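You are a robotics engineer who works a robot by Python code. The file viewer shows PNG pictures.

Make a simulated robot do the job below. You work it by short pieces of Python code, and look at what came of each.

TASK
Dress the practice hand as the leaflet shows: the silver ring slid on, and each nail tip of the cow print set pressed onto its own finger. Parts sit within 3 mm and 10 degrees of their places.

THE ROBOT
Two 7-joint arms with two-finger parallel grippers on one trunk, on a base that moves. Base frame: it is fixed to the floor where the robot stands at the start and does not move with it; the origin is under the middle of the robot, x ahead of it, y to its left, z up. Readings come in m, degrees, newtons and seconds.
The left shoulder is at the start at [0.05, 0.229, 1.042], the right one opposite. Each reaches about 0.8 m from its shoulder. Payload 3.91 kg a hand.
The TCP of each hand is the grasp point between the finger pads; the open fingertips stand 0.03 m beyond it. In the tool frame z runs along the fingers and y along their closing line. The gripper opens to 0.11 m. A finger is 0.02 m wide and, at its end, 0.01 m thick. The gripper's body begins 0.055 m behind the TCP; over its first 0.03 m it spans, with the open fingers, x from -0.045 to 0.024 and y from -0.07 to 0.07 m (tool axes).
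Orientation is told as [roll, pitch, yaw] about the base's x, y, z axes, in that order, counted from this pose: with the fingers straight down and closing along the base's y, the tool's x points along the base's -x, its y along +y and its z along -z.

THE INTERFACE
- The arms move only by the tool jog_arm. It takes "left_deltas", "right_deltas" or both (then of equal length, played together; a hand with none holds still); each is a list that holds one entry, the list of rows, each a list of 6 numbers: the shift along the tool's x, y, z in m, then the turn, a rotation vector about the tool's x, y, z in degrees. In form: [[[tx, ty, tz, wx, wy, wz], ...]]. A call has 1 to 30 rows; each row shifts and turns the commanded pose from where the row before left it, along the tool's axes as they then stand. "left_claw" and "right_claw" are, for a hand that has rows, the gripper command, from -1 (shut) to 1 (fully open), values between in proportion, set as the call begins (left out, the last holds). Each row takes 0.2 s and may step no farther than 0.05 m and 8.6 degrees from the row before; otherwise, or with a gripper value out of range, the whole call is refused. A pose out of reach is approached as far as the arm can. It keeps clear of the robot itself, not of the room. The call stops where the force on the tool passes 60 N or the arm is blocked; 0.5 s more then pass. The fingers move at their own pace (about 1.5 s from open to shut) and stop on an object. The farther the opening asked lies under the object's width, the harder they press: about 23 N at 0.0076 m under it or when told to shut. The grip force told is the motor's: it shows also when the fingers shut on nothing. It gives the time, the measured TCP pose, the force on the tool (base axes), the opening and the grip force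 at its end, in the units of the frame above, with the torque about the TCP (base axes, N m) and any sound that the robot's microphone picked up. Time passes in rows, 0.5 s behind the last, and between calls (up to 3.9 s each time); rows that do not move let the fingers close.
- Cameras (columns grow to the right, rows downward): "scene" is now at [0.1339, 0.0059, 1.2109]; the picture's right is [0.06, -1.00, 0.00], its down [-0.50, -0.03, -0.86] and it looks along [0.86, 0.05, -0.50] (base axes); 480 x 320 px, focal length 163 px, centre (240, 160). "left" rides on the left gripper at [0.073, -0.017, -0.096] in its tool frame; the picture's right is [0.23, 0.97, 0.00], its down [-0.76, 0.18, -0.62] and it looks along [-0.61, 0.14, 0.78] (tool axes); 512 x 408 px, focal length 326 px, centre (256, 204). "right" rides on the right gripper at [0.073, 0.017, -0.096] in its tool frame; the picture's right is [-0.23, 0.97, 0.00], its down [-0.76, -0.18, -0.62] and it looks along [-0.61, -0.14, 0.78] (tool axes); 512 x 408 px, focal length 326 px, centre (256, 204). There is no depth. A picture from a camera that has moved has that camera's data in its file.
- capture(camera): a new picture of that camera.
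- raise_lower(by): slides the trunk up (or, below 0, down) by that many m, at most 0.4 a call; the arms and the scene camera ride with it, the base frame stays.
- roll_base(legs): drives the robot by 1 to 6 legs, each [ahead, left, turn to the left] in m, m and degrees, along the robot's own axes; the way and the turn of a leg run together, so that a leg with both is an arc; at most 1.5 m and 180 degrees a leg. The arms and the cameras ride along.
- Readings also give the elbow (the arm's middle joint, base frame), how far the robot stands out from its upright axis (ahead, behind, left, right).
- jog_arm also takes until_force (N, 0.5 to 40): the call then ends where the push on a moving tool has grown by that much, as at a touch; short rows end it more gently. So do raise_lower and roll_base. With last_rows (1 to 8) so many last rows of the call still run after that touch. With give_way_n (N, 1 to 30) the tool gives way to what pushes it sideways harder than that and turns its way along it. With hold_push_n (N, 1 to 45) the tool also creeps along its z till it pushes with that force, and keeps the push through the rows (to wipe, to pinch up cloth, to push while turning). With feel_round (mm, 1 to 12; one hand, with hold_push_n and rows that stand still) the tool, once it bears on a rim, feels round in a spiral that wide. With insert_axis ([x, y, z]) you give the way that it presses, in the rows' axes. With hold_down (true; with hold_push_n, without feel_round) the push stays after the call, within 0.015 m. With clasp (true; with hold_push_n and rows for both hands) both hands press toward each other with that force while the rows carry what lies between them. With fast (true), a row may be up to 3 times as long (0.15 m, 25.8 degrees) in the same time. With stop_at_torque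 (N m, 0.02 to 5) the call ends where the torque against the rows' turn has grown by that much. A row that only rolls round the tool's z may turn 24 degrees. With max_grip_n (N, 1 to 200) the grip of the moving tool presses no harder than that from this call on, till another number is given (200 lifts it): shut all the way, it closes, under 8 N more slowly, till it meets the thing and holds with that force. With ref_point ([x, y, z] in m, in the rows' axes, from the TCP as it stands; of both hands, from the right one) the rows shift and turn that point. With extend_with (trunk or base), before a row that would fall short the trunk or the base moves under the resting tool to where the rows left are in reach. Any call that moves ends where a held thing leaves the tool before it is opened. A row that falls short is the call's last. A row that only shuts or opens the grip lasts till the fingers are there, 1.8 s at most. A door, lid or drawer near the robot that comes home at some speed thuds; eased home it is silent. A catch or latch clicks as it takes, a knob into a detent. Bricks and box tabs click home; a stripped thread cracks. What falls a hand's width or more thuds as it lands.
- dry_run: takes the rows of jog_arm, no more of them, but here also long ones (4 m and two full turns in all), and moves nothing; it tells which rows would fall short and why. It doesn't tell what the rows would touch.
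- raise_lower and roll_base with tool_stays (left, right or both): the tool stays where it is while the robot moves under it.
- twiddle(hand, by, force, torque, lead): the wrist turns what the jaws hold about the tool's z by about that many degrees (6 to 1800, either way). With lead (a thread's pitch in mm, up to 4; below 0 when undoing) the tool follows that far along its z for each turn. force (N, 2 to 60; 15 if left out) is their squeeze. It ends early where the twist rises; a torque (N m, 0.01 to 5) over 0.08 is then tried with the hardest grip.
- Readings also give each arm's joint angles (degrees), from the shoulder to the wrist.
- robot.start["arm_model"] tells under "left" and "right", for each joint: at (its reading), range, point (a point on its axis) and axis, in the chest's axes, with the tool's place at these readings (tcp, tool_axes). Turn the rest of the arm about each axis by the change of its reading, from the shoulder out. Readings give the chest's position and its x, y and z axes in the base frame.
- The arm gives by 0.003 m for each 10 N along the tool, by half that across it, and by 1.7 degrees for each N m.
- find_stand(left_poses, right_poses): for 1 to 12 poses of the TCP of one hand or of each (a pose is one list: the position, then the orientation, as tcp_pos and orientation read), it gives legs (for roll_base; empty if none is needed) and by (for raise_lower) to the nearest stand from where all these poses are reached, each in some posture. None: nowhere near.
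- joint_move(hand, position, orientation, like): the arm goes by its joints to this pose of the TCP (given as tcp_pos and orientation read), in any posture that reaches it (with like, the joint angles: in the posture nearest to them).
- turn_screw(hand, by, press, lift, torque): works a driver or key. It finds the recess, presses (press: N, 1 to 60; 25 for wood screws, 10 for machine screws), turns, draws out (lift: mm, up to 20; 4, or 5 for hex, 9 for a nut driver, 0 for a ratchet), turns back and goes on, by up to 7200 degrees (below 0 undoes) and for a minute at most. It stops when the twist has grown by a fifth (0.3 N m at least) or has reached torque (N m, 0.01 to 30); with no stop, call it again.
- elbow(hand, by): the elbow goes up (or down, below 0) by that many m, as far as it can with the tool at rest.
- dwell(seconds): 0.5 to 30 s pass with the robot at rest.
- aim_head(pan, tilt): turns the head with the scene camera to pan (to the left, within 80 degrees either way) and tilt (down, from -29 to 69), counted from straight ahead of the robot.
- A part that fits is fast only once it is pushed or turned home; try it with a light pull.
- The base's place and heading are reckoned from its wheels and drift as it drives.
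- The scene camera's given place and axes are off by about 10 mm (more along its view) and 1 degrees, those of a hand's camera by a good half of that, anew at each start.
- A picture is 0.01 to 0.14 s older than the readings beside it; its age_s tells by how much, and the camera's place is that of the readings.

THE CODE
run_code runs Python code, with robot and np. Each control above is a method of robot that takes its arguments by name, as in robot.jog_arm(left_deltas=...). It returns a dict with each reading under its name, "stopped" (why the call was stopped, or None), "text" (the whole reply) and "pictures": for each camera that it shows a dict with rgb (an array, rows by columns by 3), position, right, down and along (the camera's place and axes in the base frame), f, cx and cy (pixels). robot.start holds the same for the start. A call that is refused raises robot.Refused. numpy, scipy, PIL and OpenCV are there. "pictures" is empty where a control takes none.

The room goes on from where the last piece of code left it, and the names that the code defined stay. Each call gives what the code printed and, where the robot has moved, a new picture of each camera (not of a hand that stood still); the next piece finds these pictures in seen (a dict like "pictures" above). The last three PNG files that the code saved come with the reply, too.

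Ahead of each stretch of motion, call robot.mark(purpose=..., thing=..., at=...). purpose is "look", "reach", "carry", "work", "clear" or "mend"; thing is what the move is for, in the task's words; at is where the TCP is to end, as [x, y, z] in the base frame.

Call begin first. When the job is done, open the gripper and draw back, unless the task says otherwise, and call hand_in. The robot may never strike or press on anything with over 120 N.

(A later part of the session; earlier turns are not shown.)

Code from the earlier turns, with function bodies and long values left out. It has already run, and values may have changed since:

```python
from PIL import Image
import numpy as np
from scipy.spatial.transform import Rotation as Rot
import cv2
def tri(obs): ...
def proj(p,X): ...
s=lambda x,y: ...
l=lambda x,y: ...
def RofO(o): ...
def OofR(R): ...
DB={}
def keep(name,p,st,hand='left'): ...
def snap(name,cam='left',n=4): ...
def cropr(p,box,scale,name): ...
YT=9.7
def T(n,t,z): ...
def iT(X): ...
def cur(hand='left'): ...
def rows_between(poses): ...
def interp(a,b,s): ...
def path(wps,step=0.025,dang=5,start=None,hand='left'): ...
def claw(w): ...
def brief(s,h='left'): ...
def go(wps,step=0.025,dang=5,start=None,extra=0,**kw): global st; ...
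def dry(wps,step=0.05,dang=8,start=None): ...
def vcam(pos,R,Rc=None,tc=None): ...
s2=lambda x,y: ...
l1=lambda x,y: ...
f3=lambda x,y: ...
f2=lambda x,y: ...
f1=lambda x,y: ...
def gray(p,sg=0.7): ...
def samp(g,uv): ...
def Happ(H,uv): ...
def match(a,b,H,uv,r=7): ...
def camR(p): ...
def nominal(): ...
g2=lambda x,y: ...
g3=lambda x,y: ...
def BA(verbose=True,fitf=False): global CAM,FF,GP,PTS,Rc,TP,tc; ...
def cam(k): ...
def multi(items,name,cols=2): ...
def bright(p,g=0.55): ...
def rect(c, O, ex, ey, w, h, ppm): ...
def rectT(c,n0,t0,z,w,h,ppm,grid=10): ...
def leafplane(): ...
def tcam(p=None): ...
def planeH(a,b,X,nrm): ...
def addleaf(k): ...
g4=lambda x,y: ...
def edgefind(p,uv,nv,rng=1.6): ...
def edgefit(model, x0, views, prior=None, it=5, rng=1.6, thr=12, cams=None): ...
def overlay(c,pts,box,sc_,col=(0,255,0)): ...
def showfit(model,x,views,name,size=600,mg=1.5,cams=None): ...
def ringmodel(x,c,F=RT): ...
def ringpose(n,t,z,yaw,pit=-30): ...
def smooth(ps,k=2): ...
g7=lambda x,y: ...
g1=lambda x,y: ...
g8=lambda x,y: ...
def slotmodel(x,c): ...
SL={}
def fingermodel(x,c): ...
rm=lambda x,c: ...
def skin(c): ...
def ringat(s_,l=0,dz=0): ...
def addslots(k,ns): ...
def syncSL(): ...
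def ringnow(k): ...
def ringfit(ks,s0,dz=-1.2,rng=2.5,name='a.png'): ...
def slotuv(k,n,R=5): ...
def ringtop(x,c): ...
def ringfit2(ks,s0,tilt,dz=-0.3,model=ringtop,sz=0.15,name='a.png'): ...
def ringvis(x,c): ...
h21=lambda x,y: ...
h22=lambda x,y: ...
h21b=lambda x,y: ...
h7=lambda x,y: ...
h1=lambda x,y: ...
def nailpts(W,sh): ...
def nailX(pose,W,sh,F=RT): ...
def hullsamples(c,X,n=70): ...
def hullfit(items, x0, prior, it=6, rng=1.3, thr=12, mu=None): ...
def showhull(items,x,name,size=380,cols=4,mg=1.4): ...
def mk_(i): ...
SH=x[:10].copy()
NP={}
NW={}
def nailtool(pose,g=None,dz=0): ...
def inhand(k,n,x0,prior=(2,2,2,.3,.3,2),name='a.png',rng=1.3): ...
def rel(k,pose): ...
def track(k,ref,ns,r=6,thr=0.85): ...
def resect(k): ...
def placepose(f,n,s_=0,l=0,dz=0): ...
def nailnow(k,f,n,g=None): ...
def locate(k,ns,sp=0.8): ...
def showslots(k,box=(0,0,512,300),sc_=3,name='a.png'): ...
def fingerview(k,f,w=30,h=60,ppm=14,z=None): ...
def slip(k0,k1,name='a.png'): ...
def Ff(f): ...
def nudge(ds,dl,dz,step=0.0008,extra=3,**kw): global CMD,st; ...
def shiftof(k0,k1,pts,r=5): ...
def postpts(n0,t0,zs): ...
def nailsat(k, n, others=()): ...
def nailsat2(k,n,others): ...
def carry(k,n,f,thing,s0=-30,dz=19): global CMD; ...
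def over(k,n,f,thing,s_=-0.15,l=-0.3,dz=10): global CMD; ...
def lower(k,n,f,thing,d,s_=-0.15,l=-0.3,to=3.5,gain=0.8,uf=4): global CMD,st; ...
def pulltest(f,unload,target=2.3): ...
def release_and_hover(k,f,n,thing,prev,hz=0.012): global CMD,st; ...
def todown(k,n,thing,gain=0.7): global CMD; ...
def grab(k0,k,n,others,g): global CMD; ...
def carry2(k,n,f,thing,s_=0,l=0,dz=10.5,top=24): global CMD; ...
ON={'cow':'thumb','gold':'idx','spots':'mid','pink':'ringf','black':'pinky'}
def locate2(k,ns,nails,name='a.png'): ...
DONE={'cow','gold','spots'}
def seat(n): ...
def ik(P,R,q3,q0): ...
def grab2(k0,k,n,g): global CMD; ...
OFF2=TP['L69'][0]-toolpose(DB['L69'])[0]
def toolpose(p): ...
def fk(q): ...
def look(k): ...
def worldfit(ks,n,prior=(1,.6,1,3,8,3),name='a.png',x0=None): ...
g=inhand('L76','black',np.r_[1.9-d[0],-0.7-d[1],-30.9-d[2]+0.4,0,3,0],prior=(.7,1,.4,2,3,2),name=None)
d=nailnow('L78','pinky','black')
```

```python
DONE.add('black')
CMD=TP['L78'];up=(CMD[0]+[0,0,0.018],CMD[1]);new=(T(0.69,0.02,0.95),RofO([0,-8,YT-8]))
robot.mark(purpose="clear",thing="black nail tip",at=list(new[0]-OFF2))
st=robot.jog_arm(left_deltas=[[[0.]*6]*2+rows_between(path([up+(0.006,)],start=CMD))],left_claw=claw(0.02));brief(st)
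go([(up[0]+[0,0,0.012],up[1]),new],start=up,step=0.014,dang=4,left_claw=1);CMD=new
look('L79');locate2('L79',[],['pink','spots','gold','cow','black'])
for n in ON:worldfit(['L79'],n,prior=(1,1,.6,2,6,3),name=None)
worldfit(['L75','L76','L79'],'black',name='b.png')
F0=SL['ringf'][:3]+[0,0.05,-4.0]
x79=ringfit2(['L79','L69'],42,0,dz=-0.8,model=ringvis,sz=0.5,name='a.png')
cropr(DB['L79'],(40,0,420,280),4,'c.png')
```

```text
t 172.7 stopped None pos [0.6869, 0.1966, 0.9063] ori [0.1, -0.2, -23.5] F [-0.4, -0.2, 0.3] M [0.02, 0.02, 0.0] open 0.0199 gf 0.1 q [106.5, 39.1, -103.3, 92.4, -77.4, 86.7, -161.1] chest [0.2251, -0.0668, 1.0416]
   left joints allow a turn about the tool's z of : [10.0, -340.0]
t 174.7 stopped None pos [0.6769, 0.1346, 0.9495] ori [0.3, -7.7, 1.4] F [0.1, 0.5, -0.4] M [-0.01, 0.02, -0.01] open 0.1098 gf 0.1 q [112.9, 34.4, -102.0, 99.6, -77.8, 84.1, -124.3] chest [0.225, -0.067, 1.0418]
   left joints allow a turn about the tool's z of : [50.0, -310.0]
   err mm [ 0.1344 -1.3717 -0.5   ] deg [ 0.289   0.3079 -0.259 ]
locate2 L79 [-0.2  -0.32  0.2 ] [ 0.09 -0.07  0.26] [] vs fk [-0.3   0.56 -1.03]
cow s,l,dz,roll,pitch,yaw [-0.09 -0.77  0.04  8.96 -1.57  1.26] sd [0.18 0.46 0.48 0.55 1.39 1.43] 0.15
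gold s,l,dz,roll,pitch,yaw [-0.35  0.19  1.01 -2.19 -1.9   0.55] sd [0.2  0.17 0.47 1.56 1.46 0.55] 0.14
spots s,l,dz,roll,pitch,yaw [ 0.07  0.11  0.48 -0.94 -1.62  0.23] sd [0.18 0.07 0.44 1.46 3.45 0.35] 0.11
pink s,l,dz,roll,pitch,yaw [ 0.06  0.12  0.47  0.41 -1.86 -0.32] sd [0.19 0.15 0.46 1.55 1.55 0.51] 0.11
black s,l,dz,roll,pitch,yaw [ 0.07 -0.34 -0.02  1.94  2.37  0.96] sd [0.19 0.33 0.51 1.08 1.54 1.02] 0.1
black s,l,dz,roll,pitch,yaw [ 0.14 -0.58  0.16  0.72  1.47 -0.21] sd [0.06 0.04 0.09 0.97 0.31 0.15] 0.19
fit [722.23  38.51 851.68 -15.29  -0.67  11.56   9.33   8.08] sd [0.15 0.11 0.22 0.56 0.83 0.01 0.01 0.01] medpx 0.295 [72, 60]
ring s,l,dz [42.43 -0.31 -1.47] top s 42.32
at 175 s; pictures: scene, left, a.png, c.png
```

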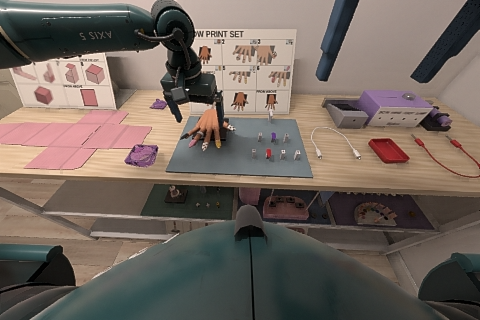

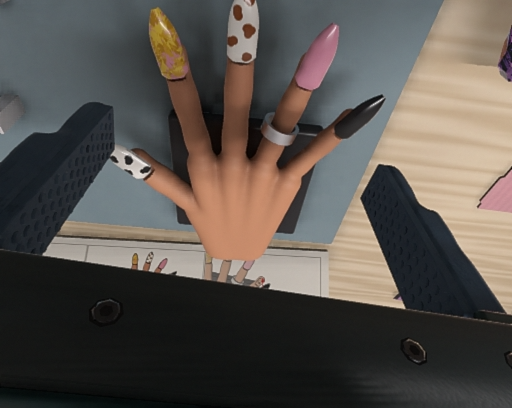

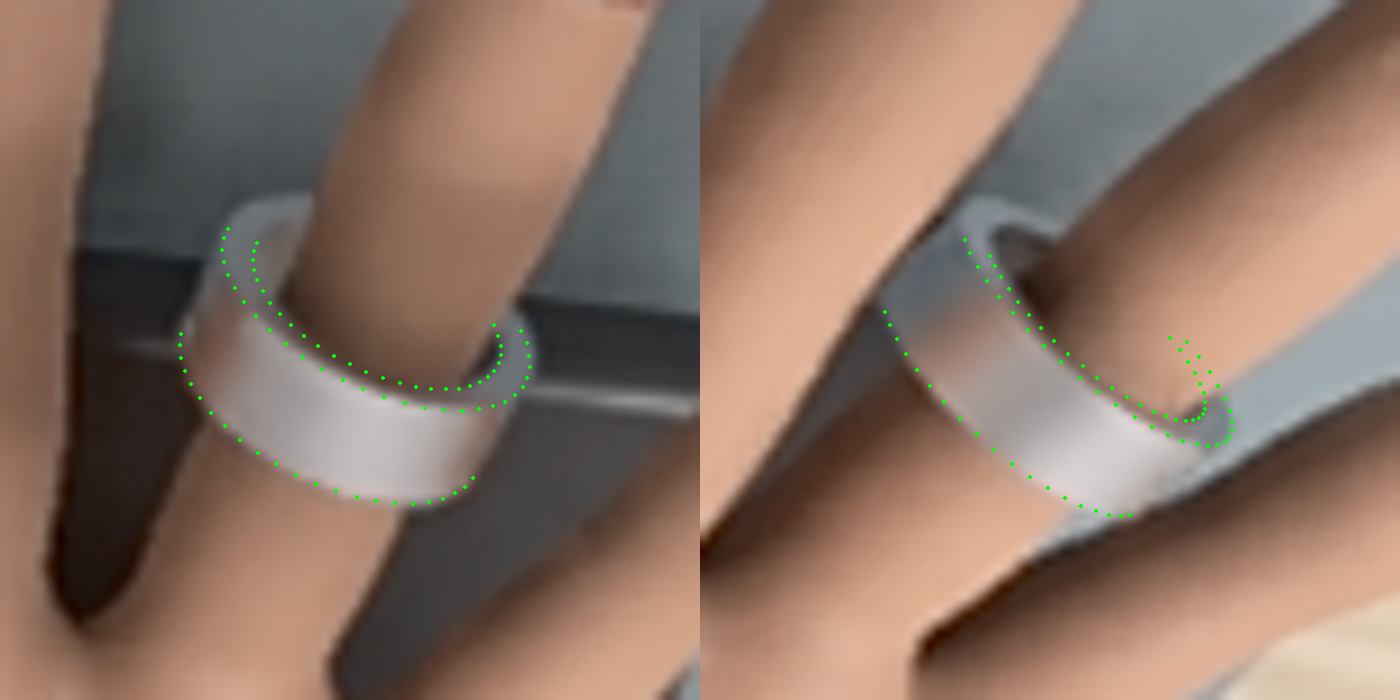

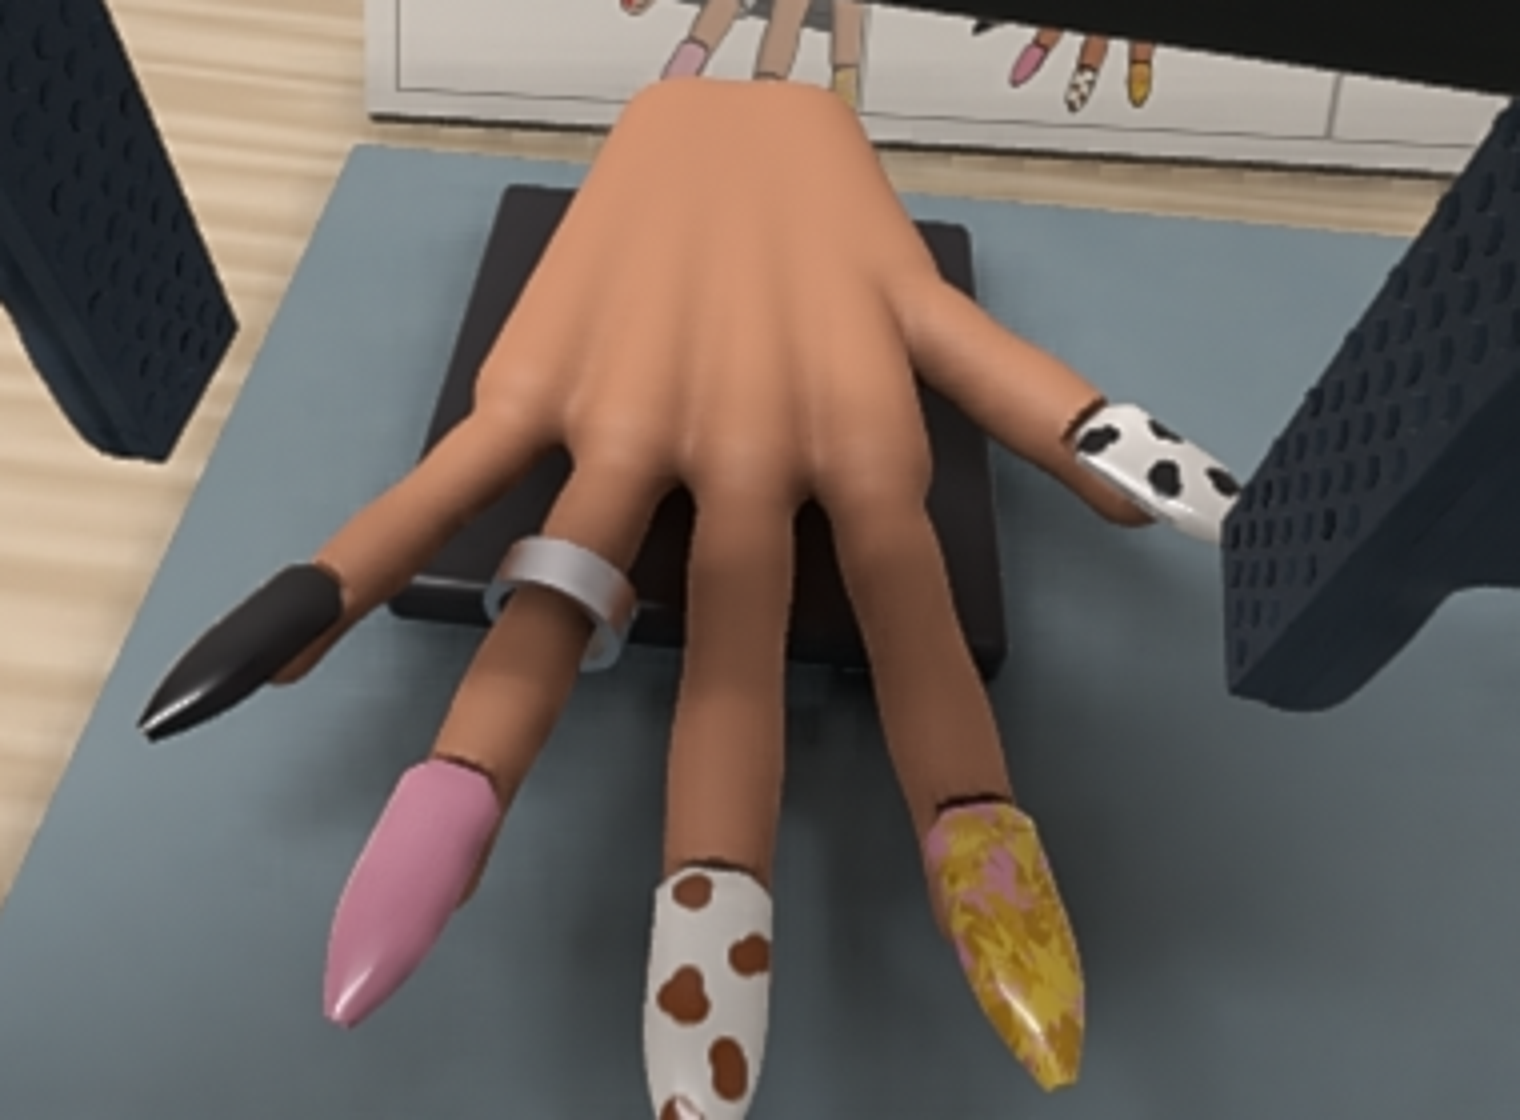

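```python
new=(T(0.62,0.02,1.02),RofO([0,-8,YT-4]))
robot.mark(purpose="clear",thing="practice hand",at=list(new[0]-OFF2))
go([new],start=TP['L79'],step=0.02);CMD=new
look('L80');locate2('L80',[],['pink','spots','gold','cow','black'],None)
for n,ks in dict(cow=['L47','L58','L59','L80'],gold=['L54','L69','L79','L80'],spots=['L61','L69','L79','L80'],pink=['L70','L79','L80'],black=['L76','L79','L80']).items():worldfit(ks,n,prior=(1,1,1,3,6,3),name='b.png' if n=='cow' else None)
# cow spots projected from the nominal seat
xs=SL['thumb'];A=Rot.from_euler('z',xs[3]+1.2,degrees=True).as_matrix()
SP=np.array([T(*(xs[:3]+A@(iT(PTS[k])*1e3-NP['cow'][:3])))/1e3 for k in ['cowA','cowB','cowC','cowD','cowpt']])
ims=[]
for k in ['L47','L59','L79','L80']:
    c=cam(k);m=proj(c,SP.mean(0)).astype(int);ims.append(np.array(overlay(c,SP,(m[0]-36,m[1]-36,m[0]+36,m[1]+36),5.4)))
Image.fromarray(np.hstack(ims)).save('b.png')
x80=ringfit2(['L79','L80','L69'],42,0,dz=-0.8,model=ringvis,sz=0.3,name='a.png')
m,nrm,ex,ey=leafplane();O=PTS['lf9']+ex*0.008-ey*0.012
Image.fromarray(np.hstack([np.array(rectT(cam('L80'),0.735,0.01,0.859,220,220,3.6,0)),cv2.resize(rect(cam('L3'),O+ey*0.008,ex,ey,68,68,11),(792,792))])).save('c.png')
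```

```text
t 176.1 stopped None pos [0.6105, 0.1253, 1.0202] ori [-0.2, -8.3, 5.7] F [0.4, 0.2, 0.5] M [-0.01, 0.01, -0.03] open 0.1098 gf 0.0 q [121.8, 38.5, -95.8, 109.8, -69.5, 91.6, -112.5] chest [0.2265, -0.0656, 1.0415]
   left joints allow a turn about the tool's z of : [60.0, -310.0]
   err mm [2.7336 1.1225 0.2   ] deg [-0.1672 -0.3182 -0.0284]
locate2 L80 [-0.82 -0.3   0.54] [ 0.01 -0.01  0.1 ] [] vs fk [-0.59  0.78 -0.87]
cow s,l,dz,roll,pitch,yaw [-0.59 -0.02  0.46  3.32 -1.4   0.12] sd [0.06 0.03 0.05 0.44 0.14 0.16] 0.26
gold s,l,dz,roll,pitch,yaw [-0.22  0.02  0.47 -2.64 -1.76  0.47] sd [0.04 0.03 0.07 0.93 0.24 0.16] 0.19
spots s,l,dz,roll,pitch,yaw [ 0.17 -0.    0.2  -3.    0.12 -0.02] sd [0.04 0.03 0.06 0.46 0.25 0.14] 0.1
pink s,l,dz,roll,pitch,yaw [-0.11  0.13  0.65 -3.21 -1.34  0.35] sd [0.04 0.03 0.08 1.09 0.37 0.16] 0.18
black s,l,dz,roll,pitch,yaw [ 0.15 -0.53  0.08  0.5   1.29 -0.1 ] sd [0.06 0.06 0.1  0.87 0.34 0.19] 0.1
fit [722.19  38.49 851.69 -15.16  -0.67  11.56   9.33   8.08] sd [0.15 0.1  0.2  0.52 0.78 0.01 0.01 0.01] medpx 0.3 [71, 72, 60]
ring s,l,dz [42.39 -0.35 -1.46] top s 42.28
at 176 s; pictures: scene, left, b.png, c.png
```

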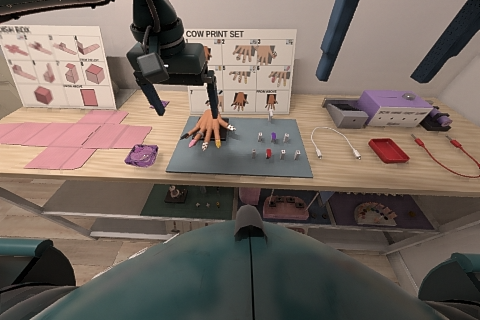

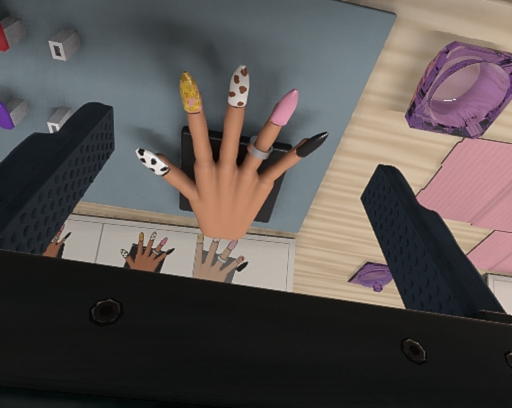

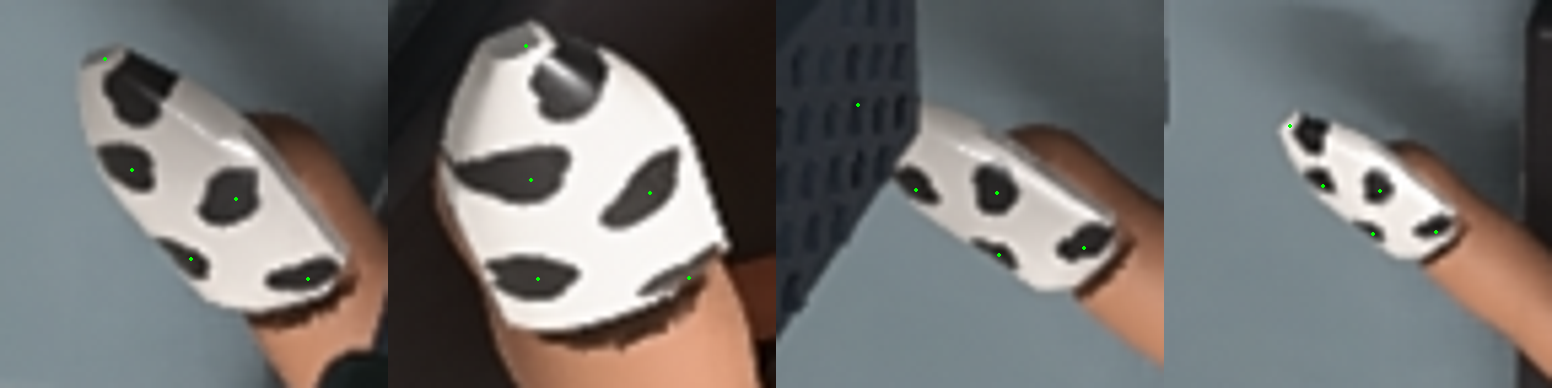

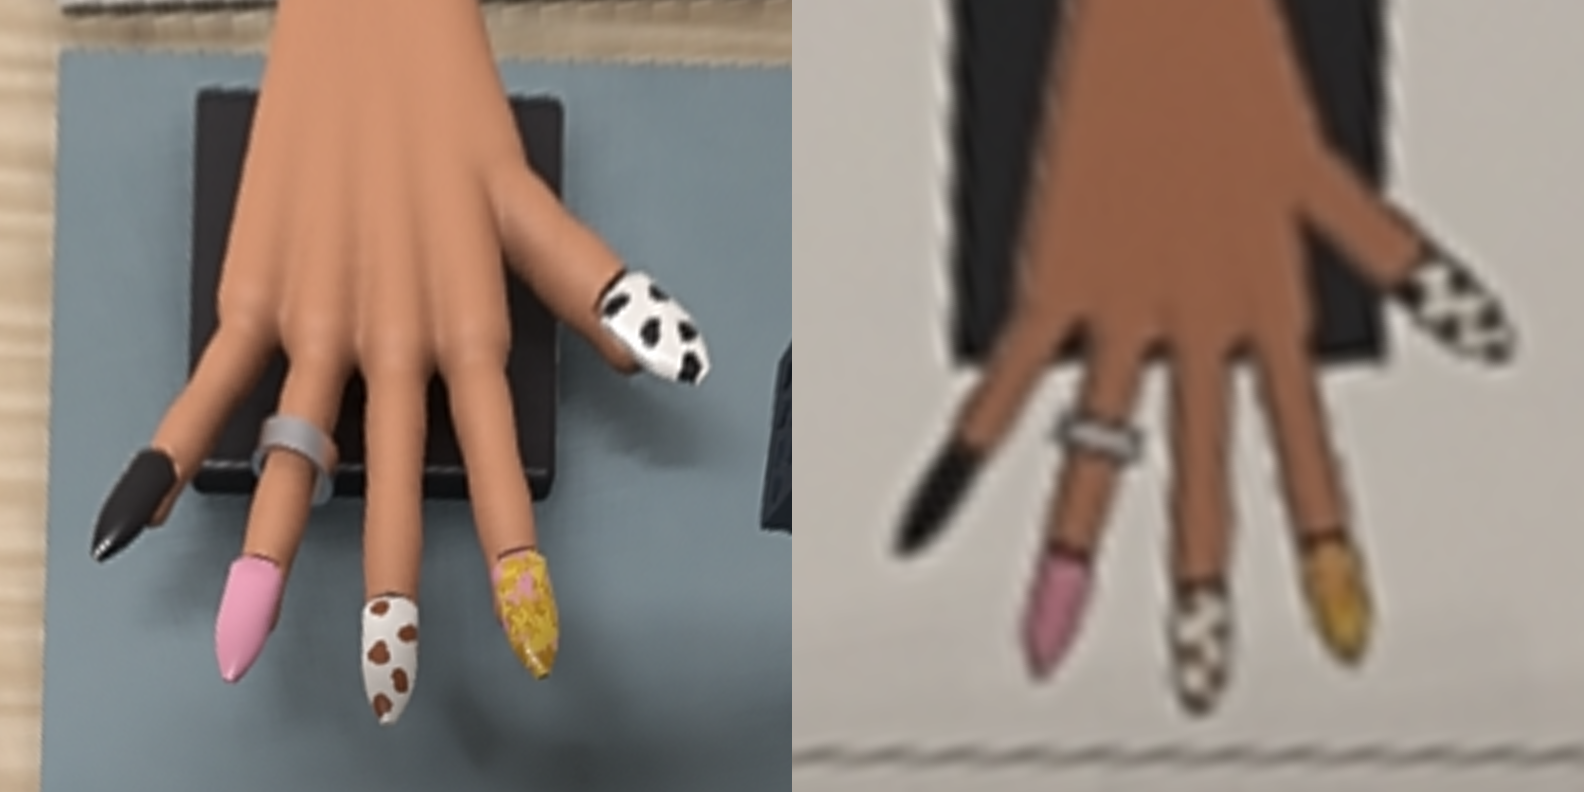

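Request:
hand_in()

```text
Handed in.
```

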